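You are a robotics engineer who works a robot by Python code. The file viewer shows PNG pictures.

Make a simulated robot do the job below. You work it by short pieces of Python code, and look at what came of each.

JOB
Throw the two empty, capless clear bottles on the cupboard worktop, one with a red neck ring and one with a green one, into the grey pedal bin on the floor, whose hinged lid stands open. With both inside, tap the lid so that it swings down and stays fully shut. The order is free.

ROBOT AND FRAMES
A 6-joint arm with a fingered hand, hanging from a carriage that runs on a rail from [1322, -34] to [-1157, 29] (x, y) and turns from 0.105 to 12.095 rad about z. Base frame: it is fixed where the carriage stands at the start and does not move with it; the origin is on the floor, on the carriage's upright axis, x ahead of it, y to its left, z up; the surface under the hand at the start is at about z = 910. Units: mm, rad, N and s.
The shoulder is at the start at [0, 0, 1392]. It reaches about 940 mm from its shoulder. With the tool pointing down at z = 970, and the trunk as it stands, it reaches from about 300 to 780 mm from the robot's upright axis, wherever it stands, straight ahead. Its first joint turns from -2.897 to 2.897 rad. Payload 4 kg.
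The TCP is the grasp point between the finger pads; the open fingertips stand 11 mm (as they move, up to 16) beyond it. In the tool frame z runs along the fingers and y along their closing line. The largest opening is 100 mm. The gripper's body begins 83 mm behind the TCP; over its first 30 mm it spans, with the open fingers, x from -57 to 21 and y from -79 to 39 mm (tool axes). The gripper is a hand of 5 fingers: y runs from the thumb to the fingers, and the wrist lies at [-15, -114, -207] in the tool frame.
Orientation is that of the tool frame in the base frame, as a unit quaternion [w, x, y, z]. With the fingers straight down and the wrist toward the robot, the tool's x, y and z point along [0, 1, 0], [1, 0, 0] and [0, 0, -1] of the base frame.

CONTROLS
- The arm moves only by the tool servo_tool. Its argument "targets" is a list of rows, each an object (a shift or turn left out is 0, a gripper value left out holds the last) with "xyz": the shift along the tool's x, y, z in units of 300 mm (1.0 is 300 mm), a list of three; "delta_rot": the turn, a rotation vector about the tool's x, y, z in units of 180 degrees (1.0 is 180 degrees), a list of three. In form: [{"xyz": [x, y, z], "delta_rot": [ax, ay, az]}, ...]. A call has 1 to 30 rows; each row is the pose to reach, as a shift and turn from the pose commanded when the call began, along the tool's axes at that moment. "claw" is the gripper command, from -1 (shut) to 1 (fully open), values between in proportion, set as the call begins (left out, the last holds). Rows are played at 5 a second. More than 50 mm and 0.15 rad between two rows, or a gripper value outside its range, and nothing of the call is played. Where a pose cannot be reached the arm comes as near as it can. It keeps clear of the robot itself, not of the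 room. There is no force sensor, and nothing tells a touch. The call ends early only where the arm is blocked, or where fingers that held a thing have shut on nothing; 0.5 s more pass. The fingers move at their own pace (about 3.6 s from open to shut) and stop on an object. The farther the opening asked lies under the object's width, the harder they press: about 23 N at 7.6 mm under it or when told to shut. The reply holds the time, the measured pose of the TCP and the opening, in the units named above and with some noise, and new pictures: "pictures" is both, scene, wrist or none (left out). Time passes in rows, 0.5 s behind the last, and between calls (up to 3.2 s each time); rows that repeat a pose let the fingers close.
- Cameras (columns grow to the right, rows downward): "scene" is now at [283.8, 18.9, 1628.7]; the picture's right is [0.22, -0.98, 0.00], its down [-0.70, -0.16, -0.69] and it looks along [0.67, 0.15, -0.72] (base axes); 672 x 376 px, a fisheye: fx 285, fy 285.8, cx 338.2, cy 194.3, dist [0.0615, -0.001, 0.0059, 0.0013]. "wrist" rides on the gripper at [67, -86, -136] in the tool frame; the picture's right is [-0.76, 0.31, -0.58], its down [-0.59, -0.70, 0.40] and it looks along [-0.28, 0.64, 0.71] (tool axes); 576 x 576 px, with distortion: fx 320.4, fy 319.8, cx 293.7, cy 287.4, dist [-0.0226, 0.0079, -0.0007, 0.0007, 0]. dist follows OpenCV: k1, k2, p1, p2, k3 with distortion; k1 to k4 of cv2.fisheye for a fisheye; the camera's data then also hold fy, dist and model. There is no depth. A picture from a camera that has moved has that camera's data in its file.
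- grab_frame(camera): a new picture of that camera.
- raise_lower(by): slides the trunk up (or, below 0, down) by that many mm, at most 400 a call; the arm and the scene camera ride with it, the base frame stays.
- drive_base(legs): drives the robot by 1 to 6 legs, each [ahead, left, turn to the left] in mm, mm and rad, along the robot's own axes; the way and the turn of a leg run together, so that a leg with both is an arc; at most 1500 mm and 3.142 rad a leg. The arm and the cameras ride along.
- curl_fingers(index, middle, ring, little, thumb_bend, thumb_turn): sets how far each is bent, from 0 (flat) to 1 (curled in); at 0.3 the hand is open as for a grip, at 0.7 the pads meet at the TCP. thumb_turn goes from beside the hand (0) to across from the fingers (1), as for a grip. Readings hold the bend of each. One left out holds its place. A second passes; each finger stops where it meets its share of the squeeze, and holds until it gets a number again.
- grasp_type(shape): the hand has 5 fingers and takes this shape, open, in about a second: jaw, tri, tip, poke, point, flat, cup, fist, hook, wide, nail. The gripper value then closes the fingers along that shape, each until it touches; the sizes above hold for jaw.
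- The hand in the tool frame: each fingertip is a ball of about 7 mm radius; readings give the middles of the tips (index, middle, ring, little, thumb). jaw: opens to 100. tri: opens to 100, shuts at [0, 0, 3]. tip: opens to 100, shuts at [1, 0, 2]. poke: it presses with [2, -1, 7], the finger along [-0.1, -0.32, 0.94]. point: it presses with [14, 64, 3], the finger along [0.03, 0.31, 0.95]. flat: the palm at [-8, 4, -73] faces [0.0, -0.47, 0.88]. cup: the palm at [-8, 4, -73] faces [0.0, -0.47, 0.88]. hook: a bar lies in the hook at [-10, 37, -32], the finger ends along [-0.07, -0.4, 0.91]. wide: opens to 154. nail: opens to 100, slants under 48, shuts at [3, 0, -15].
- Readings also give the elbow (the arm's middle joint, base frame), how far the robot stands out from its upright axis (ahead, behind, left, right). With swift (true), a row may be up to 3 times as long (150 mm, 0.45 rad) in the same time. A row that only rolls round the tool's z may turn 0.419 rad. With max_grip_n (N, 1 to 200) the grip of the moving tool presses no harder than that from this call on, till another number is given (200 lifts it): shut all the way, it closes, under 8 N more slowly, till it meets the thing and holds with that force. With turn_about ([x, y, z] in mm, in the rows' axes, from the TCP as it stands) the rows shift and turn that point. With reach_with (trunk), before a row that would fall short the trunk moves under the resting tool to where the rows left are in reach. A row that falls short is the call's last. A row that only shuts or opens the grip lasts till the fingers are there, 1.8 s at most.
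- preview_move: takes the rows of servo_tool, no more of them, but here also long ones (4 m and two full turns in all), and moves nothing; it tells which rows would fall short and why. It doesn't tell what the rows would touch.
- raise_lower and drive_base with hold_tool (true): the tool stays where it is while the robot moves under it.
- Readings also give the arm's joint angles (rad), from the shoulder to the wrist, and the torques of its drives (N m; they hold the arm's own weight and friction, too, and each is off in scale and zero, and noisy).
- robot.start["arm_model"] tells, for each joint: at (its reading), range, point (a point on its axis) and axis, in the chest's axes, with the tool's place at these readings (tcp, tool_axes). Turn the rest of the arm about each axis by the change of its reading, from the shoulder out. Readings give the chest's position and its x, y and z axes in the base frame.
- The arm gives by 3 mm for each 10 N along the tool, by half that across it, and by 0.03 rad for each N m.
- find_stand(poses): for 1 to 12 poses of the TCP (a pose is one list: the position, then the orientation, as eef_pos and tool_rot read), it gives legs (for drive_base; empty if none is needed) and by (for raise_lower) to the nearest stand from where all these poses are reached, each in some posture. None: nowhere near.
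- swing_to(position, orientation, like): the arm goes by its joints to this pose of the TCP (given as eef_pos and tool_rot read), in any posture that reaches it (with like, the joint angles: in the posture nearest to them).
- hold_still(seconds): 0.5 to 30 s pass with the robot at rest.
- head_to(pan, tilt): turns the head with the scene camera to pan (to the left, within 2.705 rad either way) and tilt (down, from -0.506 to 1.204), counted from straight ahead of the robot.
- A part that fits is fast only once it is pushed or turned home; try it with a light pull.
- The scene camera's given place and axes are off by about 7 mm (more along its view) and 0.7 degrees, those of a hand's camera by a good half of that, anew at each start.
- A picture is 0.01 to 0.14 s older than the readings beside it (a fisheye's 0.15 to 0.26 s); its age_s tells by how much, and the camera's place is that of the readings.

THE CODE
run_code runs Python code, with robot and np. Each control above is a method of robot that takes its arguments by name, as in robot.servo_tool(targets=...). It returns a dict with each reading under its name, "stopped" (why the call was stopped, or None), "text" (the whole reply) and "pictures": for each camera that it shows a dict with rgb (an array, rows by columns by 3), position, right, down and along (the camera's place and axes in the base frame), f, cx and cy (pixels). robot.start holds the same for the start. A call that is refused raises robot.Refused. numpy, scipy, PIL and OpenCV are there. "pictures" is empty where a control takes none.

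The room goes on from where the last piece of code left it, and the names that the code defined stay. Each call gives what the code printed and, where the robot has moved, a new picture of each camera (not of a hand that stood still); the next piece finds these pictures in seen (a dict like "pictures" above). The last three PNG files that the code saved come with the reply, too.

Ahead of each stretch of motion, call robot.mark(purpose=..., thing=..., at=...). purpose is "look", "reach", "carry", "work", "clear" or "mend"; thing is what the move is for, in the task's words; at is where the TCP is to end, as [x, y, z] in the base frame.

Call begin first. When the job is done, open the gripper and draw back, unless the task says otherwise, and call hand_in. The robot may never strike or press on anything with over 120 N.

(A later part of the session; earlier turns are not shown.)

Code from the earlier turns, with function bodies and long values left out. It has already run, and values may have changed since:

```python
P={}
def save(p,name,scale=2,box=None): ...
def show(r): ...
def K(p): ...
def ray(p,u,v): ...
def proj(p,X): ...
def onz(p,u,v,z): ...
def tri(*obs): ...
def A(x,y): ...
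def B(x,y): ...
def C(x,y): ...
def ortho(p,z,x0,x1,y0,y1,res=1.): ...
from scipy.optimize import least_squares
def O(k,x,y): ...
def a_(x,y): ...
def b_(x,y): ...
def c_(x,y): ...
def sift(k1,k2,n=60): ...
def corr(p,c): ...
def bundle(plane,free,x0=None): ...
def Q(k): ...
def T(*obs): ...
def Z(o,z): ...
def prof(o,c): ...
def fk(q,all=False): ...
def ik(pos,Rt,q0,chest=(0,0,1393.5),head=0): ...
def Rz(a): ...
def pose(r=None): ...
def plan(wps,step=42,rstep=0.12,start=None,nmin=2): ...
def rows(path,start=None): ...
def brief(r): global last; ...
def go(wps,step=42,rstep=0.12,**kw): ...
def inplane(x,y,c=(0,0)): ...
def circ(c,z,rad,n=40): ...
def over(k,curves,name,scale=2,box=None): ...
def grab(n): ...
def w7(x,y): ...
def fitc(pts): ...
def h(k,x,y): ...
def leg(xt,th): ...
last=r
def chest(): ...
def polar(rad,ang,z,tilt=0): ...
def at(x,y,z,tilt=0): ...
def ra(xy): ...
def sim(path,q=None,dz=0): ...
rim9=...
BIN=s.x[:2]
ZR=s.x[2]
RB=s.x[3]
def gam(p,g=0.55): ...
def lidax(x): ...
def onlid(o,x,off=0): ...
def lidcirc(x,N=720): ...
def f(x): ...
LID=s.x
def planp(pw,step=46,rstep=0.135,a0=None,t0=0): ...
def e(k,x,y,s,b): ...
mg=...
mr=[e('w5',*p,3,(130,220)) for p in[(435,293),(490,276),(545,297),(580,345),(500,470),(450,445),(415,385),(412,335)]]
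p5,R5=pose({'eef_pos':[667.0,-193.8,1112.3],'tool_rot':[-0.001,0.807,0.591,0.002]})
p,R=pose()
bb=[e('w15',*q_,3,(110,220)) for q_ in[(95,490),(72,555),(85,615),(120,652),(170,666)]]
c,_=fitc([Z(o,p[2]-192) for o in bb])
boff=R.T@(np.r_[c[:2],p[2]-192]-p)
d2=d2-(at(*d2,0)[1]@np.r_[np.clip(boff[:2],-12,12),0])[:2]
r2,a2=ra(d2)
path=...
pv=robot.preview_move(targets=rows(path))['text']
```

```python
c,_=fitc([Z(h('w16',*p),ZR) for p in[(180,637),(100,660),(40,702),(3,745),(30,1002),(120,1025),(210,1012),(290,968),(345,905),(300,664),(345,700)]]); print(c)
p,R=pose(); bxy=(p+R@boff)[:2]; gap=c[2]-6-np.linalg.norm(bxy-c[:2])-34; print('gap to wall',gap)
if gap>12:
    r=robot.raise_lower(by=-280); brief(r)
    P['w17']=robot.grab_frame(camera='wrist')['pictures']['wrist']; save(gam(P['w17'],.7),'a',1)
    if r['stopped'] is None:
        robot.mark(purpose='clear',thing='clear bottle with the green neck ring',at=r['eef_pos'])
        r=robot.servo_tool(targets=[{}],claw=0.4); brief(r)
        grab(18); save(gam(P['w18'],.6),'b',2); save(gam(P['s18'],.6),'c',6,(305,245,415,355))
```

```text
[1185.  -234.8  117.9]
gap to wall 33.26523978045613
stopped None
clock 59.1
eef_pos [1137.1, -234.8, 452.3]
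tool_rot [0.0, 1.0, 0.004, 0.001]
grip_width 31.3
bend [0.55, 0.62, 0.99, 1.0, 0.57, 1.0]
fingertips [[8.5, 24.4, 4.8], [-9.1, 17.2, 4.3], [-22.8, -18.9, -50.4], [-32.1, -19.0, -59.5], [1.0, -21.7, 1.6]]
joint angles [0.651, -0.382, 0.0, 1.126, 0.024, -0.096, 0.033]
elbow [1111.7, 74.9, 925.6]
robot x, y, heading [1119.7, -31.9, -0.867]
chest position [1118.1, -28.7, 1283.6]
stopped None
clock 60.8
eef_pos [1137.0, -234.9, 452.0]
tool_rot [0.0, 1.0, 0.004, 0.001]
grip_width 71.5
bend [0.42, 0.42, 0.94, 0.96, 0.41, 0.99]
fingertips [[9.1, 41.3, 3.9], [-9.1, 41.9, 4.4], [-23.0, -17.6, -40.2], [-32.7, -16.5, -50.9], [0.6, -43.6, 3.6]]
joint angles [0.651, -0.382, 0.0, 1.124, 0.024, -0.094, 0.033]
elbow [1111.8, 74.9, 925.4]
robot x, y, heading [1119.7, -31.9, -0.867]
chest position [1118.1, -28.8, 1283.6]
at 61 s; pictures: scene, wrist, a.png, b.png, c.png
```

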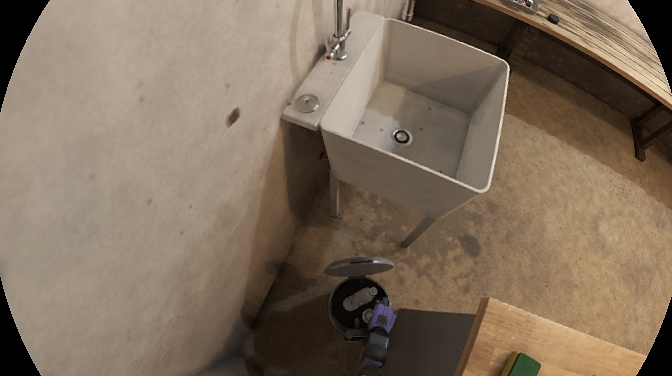

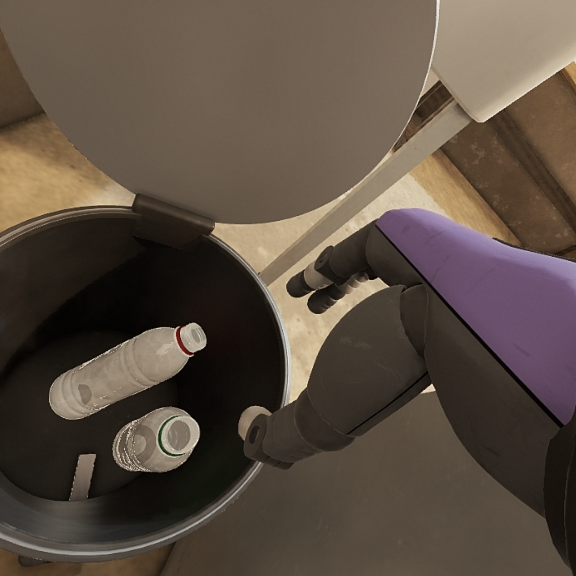

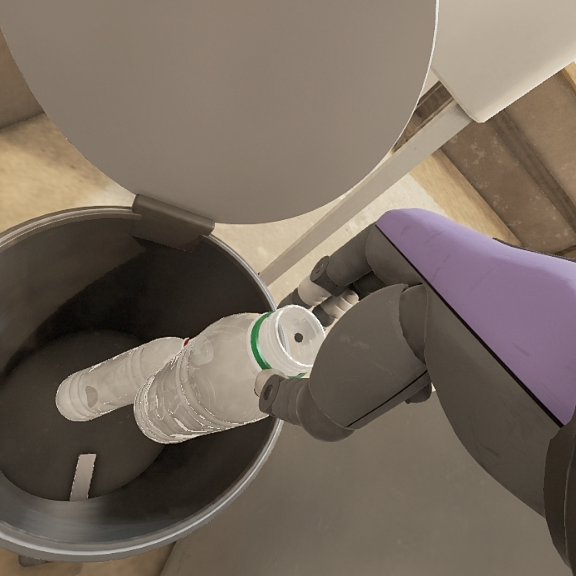

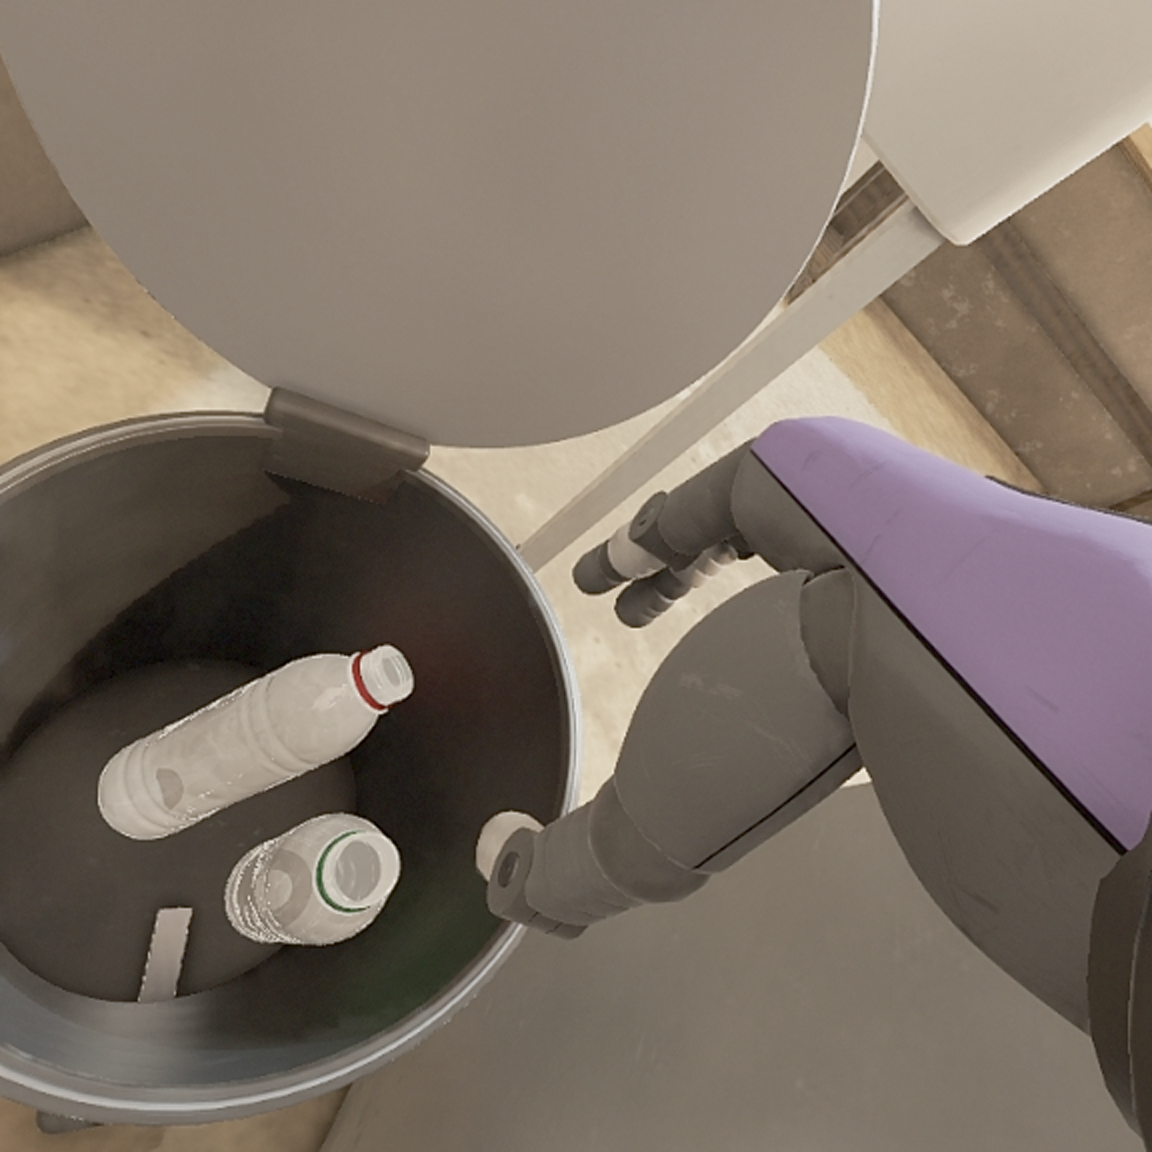

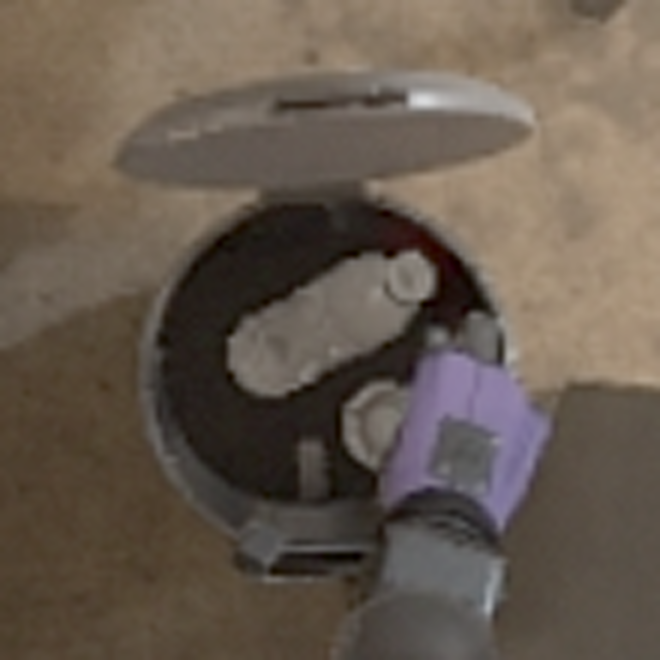

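```python
print('mouths',T(h('w18',395,672),e('s18',413,273,6,(305,245))))
print('tab corners',T(h('w11',1052,147),h('w9',587,520),h('w16',275,379)),T(h('w11',1099,376),h('w16',405,462)),onlid(h('w16',411,427),LID,8))
TAB=np.array([1254,-370.]); rt,atab=ra(TAB); print(rt,atab)
path=planp([(222,-1.46,560,-.08),(262,-1.35,655,-.22),(rt-45,atab-.02,668,-.3),(rt-17,atab,648,-.3),(rt-16,atab,621,-.3)],step=36,rstep=0.1)
sim(path)
a_l,u_l,n_l=lidax(LID)
pts=np.array([LID[:3]+x*a_l+y*u_l+o*n_l for x in np.arange(-125,126,4) for y in np.arange(-125,146,4) for o in(0,10,-10) if np.hypot(x,y)<125 or (abs(x)<40 and y>0)])
print(n_l)
tp=np.array([[9,55,0],[-9,57,4],[0,-58,3],[-26,20,-20],[0,50,-60]])
for p,R in path: print([int(np.linalg.norm(pts-(p+R@t),axis=1).min()-7) for t in tp],end=' ')
print(robot.preview_move(targets=rows(path))['text'])
```

```text
mouths (array([1147.6, -325.9,  209.1]), [np.float64(2.2), np.float64(2.2)])
tab corners (array([1284.9, -356.7,  614.8]), [np.float64(0.9), np.float64(0.9), np.float64(1.7)]) (array([1219.1, -384. ,  592.8]), [np.float64(1.6), np.float64(1.6)]) [1225.148 -384.775  616.006]
367.26863465316507 -1.1917562242915434
[1137. -235.  467.] [ 0.68 -0.42  1.22  0.   -0.16  0.  ] 0.0 elbow [1116.   87.  929.] wrist [1120. -123.  674.]
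[1138. -239.  499.] [ 0.68 -0.48  1.4   0.   -0.31  0.  ] 0.0 elbow [1115.  108.  937.] wrist [1121. -130.  709.]
[1140. -244.  531.] [ 0.67 -0.52  1.56  0.   -0.45  0.  ] 0.0 elbow [1113.  122.  942.] wrist [1122. -141.  744.]
[1143. -250.  563.] [ 0.66 -0.54  1.69  0.   -0.59  0.  ] 0.0 elbow [1111.  130.  946.] wrist [1124. -154.  779.]
[1148. -258.  595.] [ 0.64 -0.55  1.82  0.   -0.74  0.  ] 0.0 elbow [1107.  131.  947.] wrist [1128. -170.  814.]
[1157. -267.  625.] [ 0.6  -0.53  1.92  0.   -0.9   0.  ] 0.0 elbow [1103.  125.  944.] wrist [1134. -189.  847.]
[1171. -280.  651.] [ 0.56 -0.48  1.98  0.   -1.06  0.  ] 0.0 elbow [1098.  107.  937.] wrist [1146. -214.  877.]
[1194. -300.  662.] [ 0.48 -0.39  1.97 -0.   -1.19  0.  ] 0.0 elbow [1095.   73.  926.] wrist [1167. -247.  891.]
[1220. -319.  667.] [ 0.42 -0.29  1.92 -0.   -1.27  0.  ] 0.0 elbow [1098.   40.  917.] wrist [1191. -276.  898.]
[1240. -343.  663.] [ 0.38 -0.21  1.84 -0.   -1.28  0.  ] 0.0 elbow [1105.    9.  913.] wrist [1211. -302.  894.]
[1248. -355.  636.] [ 0.37 -0.17  1.72 -0.   -1.2   0.  ] 0.0 elbow [1110.   -6.  911.] wrist [1218. -315.  867.]
[1248. -355.  621.] [ 0.37 -0.16  1.66 -0.   -1.16  0.  ] 0.0 elbow [1111.   -8.  911.] wrist [1218. -315.  852.]
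[ 0.442 -0.895 -0.057]
[85, 91, 191, 132, 96] [83, 89, 190, 130, 94] [80, 85, 186, 126, 89] [74, 80, 181, 120, 88] [67, 73, 175, 116, 83] [59, 67, 165, 108, 84] [45, 52, 153, 97, 88] [30, 29, 133, 76, 85] [29, 25, 111, 62, 89] [31, 26, 85, 54, 89] [28, 26, 57, 28, 72] [28, 27, 50, 13, 61] every row is in reach
fingertips at the last pose, as now bent (base frame): [[1271.0, -386.0, 604.0], [1254.0, -392.0, 604.0], [1225.0, -357.0, 665.0], [1218.0, -363.0, 672.0], [1235.0, -313.0, 630.0]]
at 61 s; pictures: scene, wrist
```

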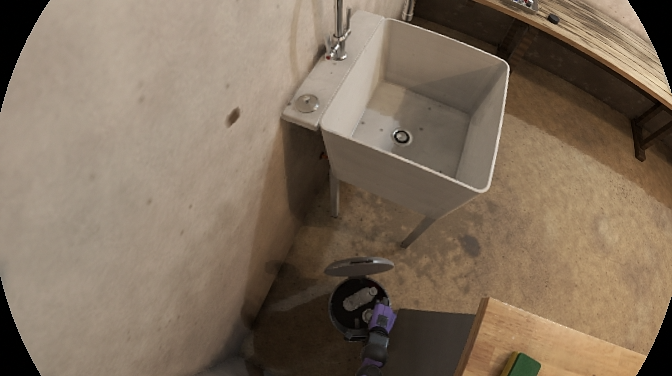

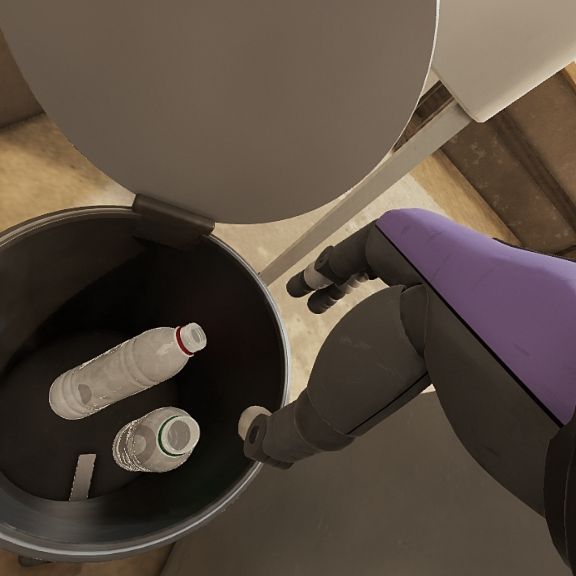

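```python
robot.mark(purpose='reach',thing='lid of the grey pedal bin',at=[1248,-355,621])
r=robot.servo_tool(targets=rows(path),claw=1); brief(r)
grab(19); over('w19',[lidcirc(LID,80)],'a',2); save(gam(P['s19'],.7),'b',6,(305,235,415,345))
p,R=pose(); print((np.array(last['fingertips'])@R.T+p).round())
```

```text
stopped None
clock 63.9
eef_pos [1250.7, -353.1, 621.6]
tool_rot [-0.146, 0.975, 0.165, -0.025]
grip_width 99.0
bend [0.3, 0.3, 0.94, 0.96, 0.31, 0.98]
fingertips [[8.6, 55.0, 0.1], [-8.7, 56.8, 3.8], [-23.0, -17.6, -40.2], [-32.5, -16.2, -49.2], [-0.6, -58.3, 3.4]]
joint angles [0.353, -0.162, 0.0, 1.67, 0.014, -1.159, 0.002]
elbow [1108.4, -8.4, 912.8]
robot x, y, heading [1119.7, -31.9, -0.867]
chest position [1118.1, -28.7, 1283.6]
[[1276. -400.  605.]
 [1260. -406.  601.]
 [1227. -356.  665.]
 [1220. -363.  673.]
 [1231. -300.  635.]]
at 64 s; pictures: scene, wrist, a.png, b.png
```

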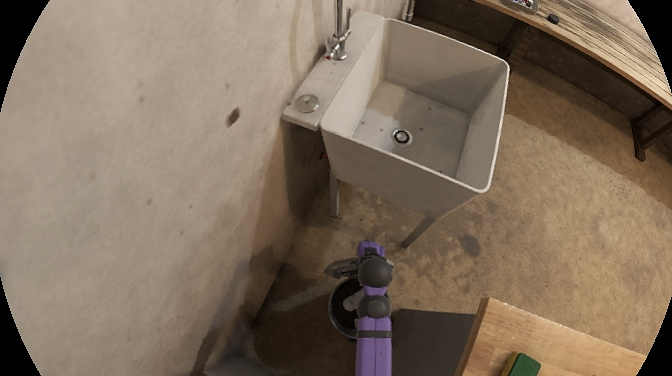

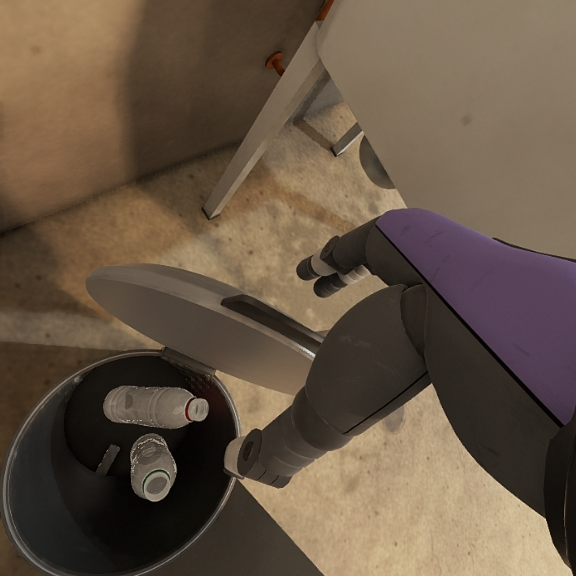

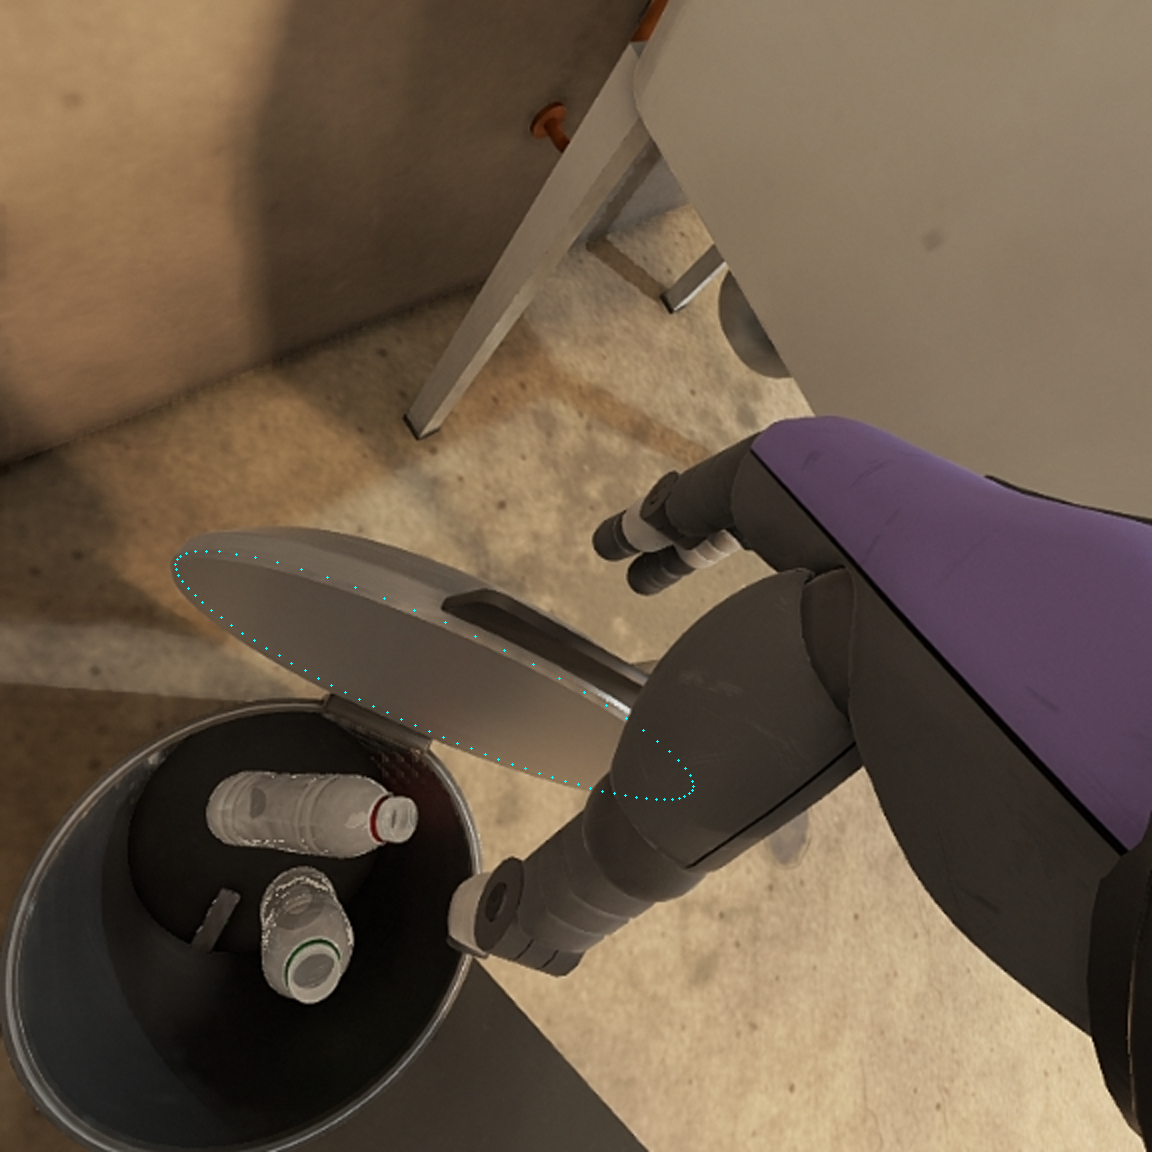

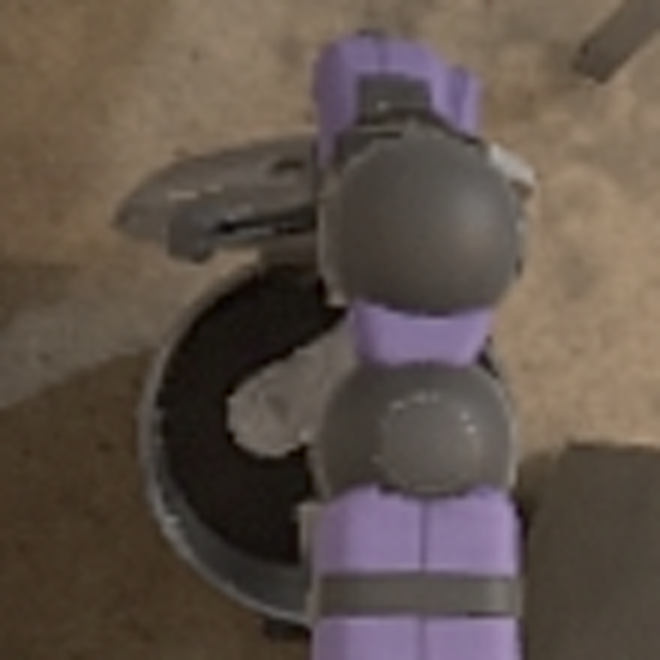

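```python
p,R=pose(); fw=np.array([-0.443,0.897,0])
path=[at(*(p+fw*d+[0,0,dz])) for d,dz in[(16,0),(46,0),(82,-3),(108,-8),(115,-2)]]
sim(path)
robot.mark(purpose='work',thing='lid of the grey pedal bin',at=path[-1][0].round().tolist())
r=robot.servo_tool(targets=rows(path),pictures='wrist'); brief(r); save(gam(r['pictures']['wrist'],.7),'a',1)
```

```text
[1244. -339.  622.] [ 0.36 -0.36  1.76  0.   -0.75  0.  ] 0.0 elbow [1086.   62.  923.] wrist [1191. -236.  829.]
[1230. -312.  622.] [ 0.38 -0.44  1.8   0.   -0.72  0.  ] 0.0 elbow [1078.   88.  932.] wrist [1179. -209.  829.]
[1214. -280.  619.] [ 0.39 -0.53  1.84  0.   -0.67  0.  ] 0.0 elbow [1071.  118.  944.] wrist [1165. -175.  826.]
[1203. -256.  614.] [ 0.41 -0.59  1.86  0.   -0.62  0.  ] 0.0 elbow [1068.  138.  953.] wrist [1155. -151.  821.]
[1200. -250.  620.] [ 0.41 -0.61  1.88  0.   -0.63  0.  ] 0.0 elbow [1066.  145.  958.] wrist [1153. -145.  827.]
Traceback (most recent call last):
  File "code35", line 5, in <module>
    r=robot.servo_tool(targets=rows(path),pictures='wrist'); brief(r); save(gam(r['pictures']['wrist'],.7),'a',1)
Refused: row 1 steps farther than a row can; nothing moved
at 64 s; pictures: scene, wrist
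```

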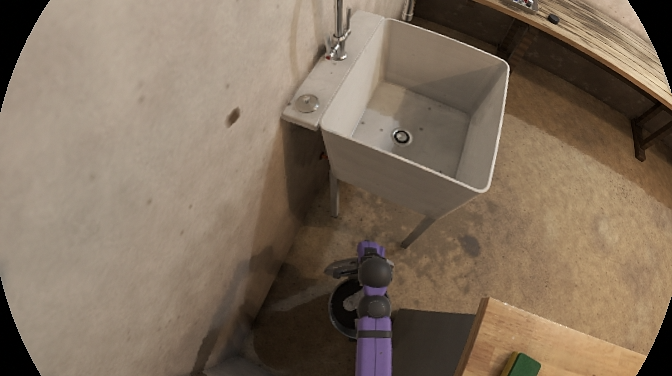

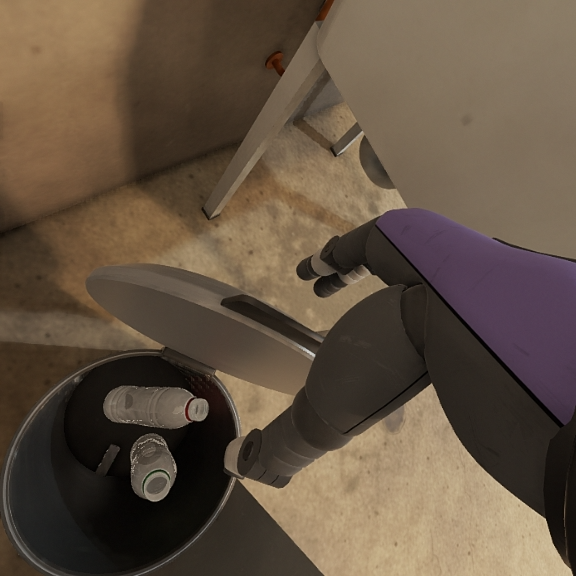

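```python
path=[at(*(p+fw*d+[0,0,dz]),tilt=-.3) for d,dz in[(16,0),(46,0),(82,-3),(108,-8),(115,-2)]]
qe=sim(path); c,hd=chest(); el=ik(*path[-1],qe,c,hd)[2][3]
assert el[0]>1068 and el[1]<150
robot.mark(purpose='work',thing='lid of the grey pedal bin',at=path[-1][0].round().tolist())
r=robot.servo_tool(targets=rows(path),pictures='wrist'); brief(r); save(gam(r['pictures']['wrist'],.7),'a',1)
```

```text
[1244. -339.  622.] [ 0.36 -0.2   1.71 -0.   -1.16  0.  ] 0.0 elbow [1105.    7.  912.] wrist [1214. -299.  853.]
[1230. -312.  622.] [ 0.38 -0.28  1.77 -0.   -1.14  0.  ] 0.0 elbow [1096.   35.  917.] wrist [1201. -271.  853.]
[1214. -280.  619.] [ 0.39 -0.38  1.83 -0.   -1.11  0.  ] 0.0 elbow [1087.   68.  924.] wrist [1185. -238.  850.]
[1203. -256.  614.] [ 0.41 -0.44  1.86 -0.   -1.07  0.  ] 0.0 elbow [1082.   90.  932.] wrist [1175. -215.  845.]
[1200. -250.  620.] [ 0.41 -0.46  1.89 -0.   -1.08  0.  ] 0.0 elbow [1080.   98.  935.] wrist [1172. -208.  851.]
stopped None
clock 65.4
eef_pos [1197.7, -251.2, 619.9]
tool_rot [-0.146, 0.978, 0.146, -0.021]
grip_width 99.1
bend [0.3, 0.3, 0.94, 0.96, 0.31, 0.98]
fingertips [[8.6, 55.0, 0.1], [-8.7, 56.8, 3.8], [-23.0, -17.6, -40.2], [-32.5, -16.2, -49.2], [-0.6, -58.3, 3.4]]
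joint angles [0.428, -0.464, 0.0, 1.892, -0.016, -1.079, -0.009]
elbow [1082.7, 99.4, 933.7]
robot x, y, heading [1119.7, -31.8, -0.867]
chest position [1118.1, -28.7, 1283.6]
at 65 s; pictures: scene, wrist, a.png
```

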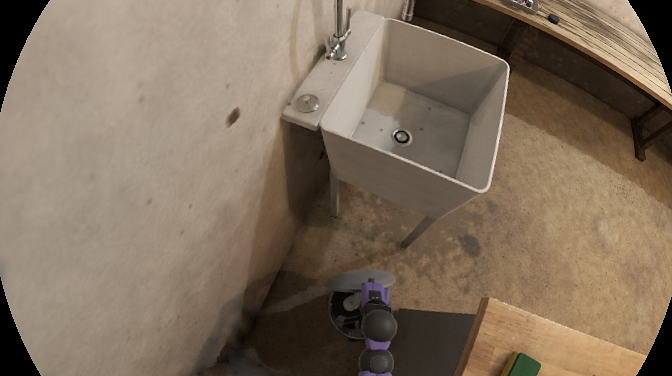

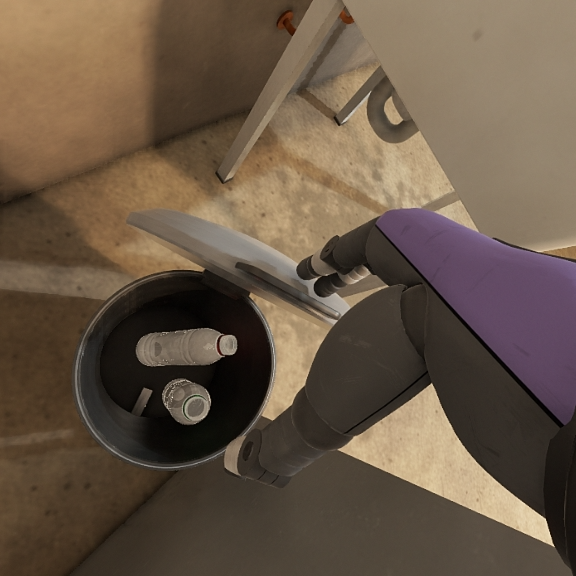

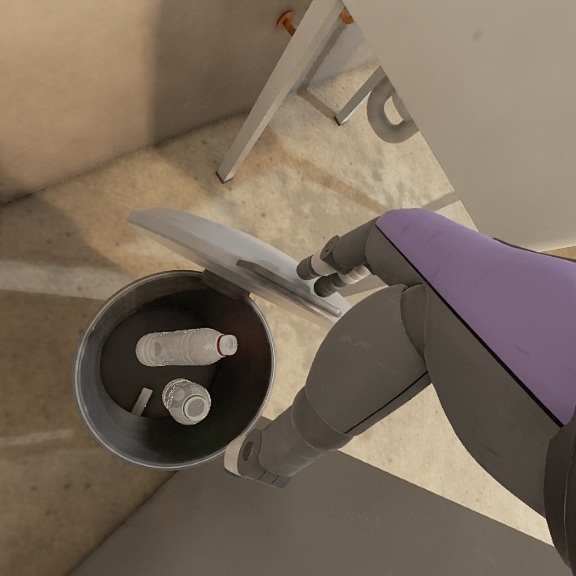

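```python
r=robot.hold_still(seconds=2); last=r
grab(20); save(gam(P['w20'],.7),'a',1)
```

```text
at 69 s; pictures: scene, wrist, a.png
```

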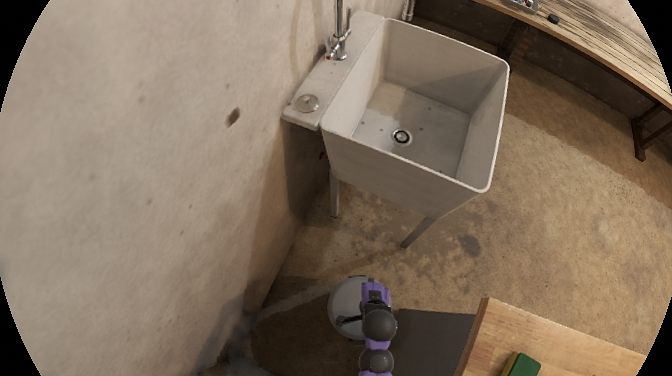

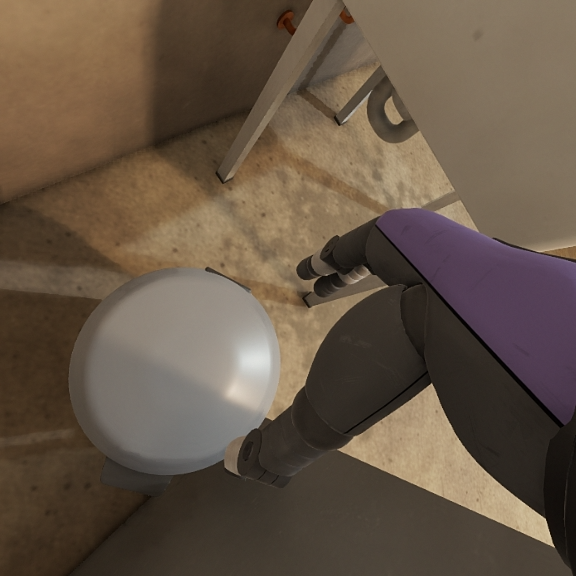

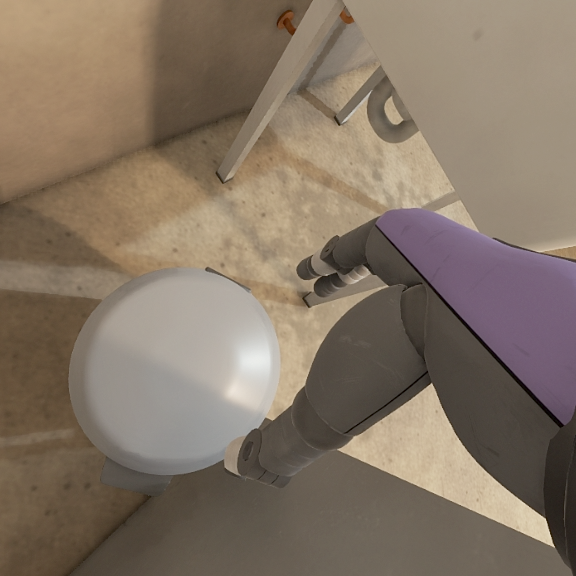

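```python
robot.mark(purpose='clear',thing='lid of the grey pedal bin',at=[1198,-251,820])
r=robot.raise_lower(by=200); brief(r)
grab(21)
save(gam(P['w20'],.6),'a',4,(50,250,300,510)); save(gam(P['w21'],.6),'b',5,(50,290,250,500))
rim19=[h('w19',*p) for p in[(300,699),(220,712),(130,757),(60,826),(15,905),(3,980),(22,1065),(75,1135),(345,1132),(420,1062),(465,975),(483,870),(468,795)]]
rim18=[h('w18',*p) for p in[(0,463),(90,424),(180,410),(255,412),(470,498),(535,572),(572,660),(581,740),(500,965),(400,1060)]]
rim11=[h('w11',*p) for p in[(500,590),(420,578),(340,592),(260,638),(190,715),(145,820),(133,920),(150,1030),(200,1125),(620,1092),(665,1000),(683,910)]]
def f(x): return [np.linalg.norm(onz(Q(o[0]),o[1],o[2],x[2])[:2]-x[:2])-x[3] for o in rim9+rim19+rim18+rim11]
s=least_squares(f,[1190,-234,370,120]); print('rim',s.x,np.abs(s.fun).max()); RIM=s.x
```

```text
stopped None
clock 72.3
eef_pos [1198.3, -251.5, 817.6]
tool_rot [-0.146, 0.978, 0.146, -0.023]
grip_width 99.1
bend [0.3, 0.3, 0.94, 0.96, 0.31, 0.98]
fingertips [[8.6, 55.0, 0.1], [-8.7, 56.8, 3.8], [-23.0, -17.6, -40.2], [-32.5, -16.2, -49.2], [-0.6, -58.3, 3.4]]
joint angles [0.428, -0.463, 0.0, 1.887, -0.016, -1.079, -0.009]
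elbow [1082.4, 96.6, 1135.4]
robot x, y, heading [1119.7, -31.9, -0.867]
chest position [1118.9, -29.2, 1483.9]
rim [1187.775 -236.9    345.196  122.79 ] 5.872482079937683
at 72 s; pictures: scene, wrist, a.png, b.png
```

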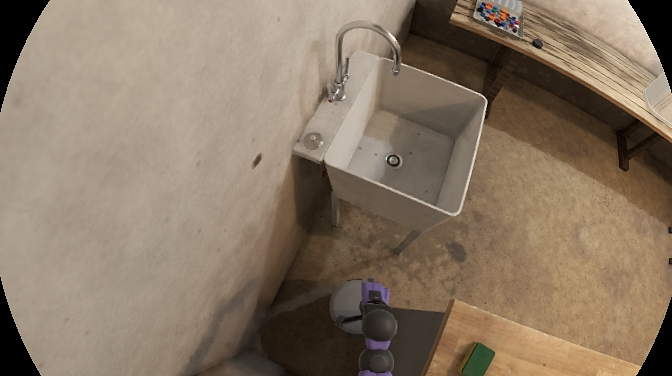

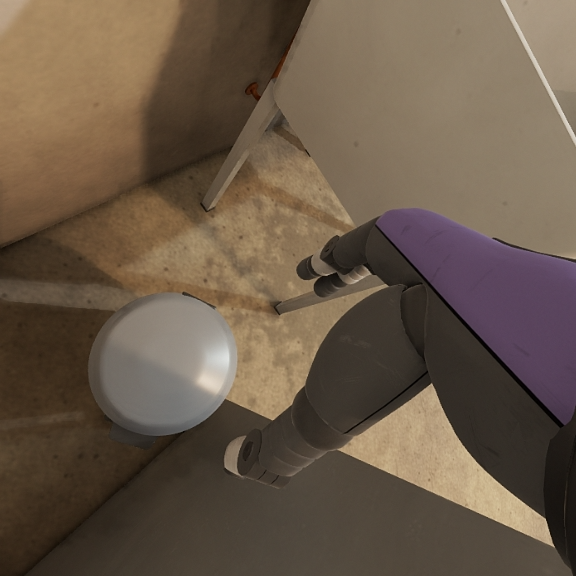

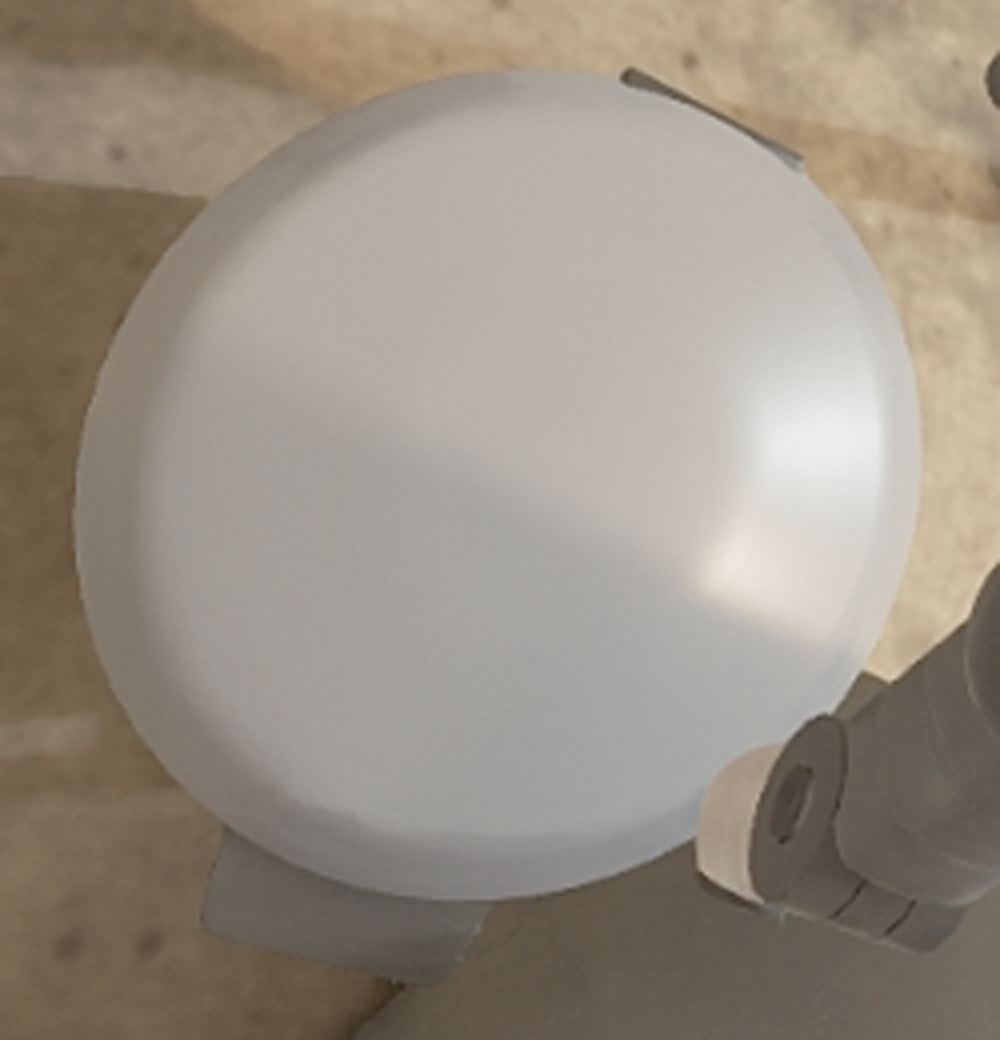

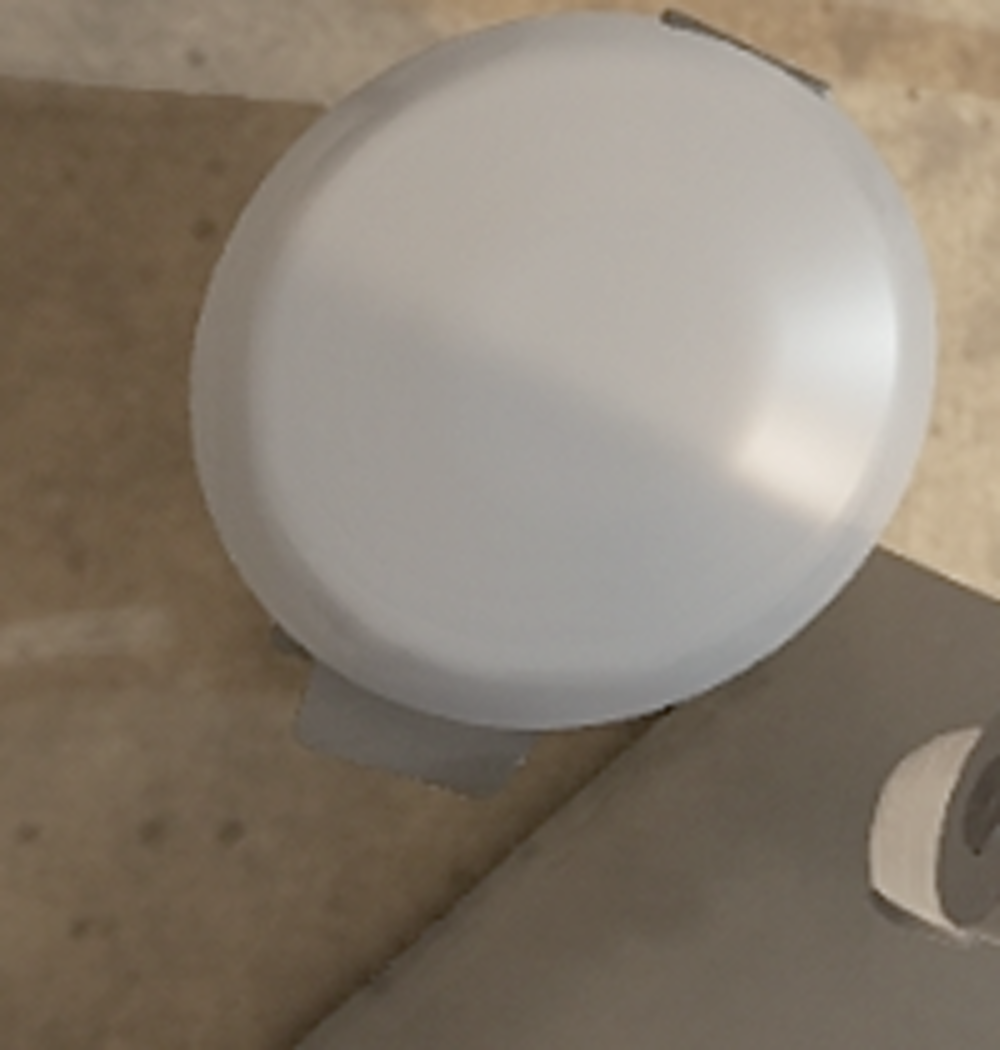

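```python
E0=lambda *p:e('w20',*p,4,(50,250)); E1=lambda *p:e('w21',*p,5,(50,290))
o20=[E0(*p) for p in[(540,70),(330,118),(210,200),(120,325),(75,520),(110,680),(225,828),(350,882),(492,901),(690,852),(862,672),(921,455),(890,292),(803,170)]]
o21=[E1(*p) for p in[(600,10),(430,45),(328,105),(225,245),(190,400),(275,622),(400,703),(540,731),(670,706),(878,543),(937,335),(905,190)]]
for z in(345,355,365,380): print(z,fitc([Z(o,z) for o in o20]),fitc([Z(o,z) for o in o21]),'tab width',np.linalg.norm(Z(E0(225,828),z)-Z(E0(492,903),z)).round(1),'(77 when open)')
print('tab',T(E0(225,828),E1(315,662)),T(E0(492,903),E1(537,733)),'hinge',T(E0(627,70),E1(668,10)),T(E0(803,163),E1(828,88)))
```

```text
345 (array([1186.7, -238.7,  128.2]), np.float64(2.5)) (array([1187.8, -238.1,  127.2]), np.float64(0.9)) tab width 77.8 (77 when open)
355 (array([1188.2, -237.6,  125.2]), np.float64(2.5)) (array([1188.8, -237.3,  125.2]), np.float64(0.9)) tab width 75.9 (77 when open)
365 (array([1189.6, -236.5,  122.3]), np.float64(2.4)) (array([1189.8, -236.6,  123.1]), np.float64(0.8)) tab width 74.1 (77 when open)
380 (array([1191.7, -234.8,  117.8]), np.float64(2.3)) (array([1191.2, -235.4,  120.1]), np.float64(0.8)) tab width 71.4 (77 when open)
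tab (array([1167.3, -110.5,  339.2]), [np.float64(0.2), np.float64(0.2)]) (array([1101.3, -145.9,  352.3]), [np.float64(0.5), np.float64(0.5)]) hinge (array([1274.2, -331.2,  358.7]), [np.float64(0.1), np.float64(0.1)]) (array([1214.4, -359.4,  363.1]), [np.float64(0.4), np.float64(0.4)])
at 72 s; pictures: none, as the robot has not moved
```

Request:
hand_in()

```text
Handed in.
```

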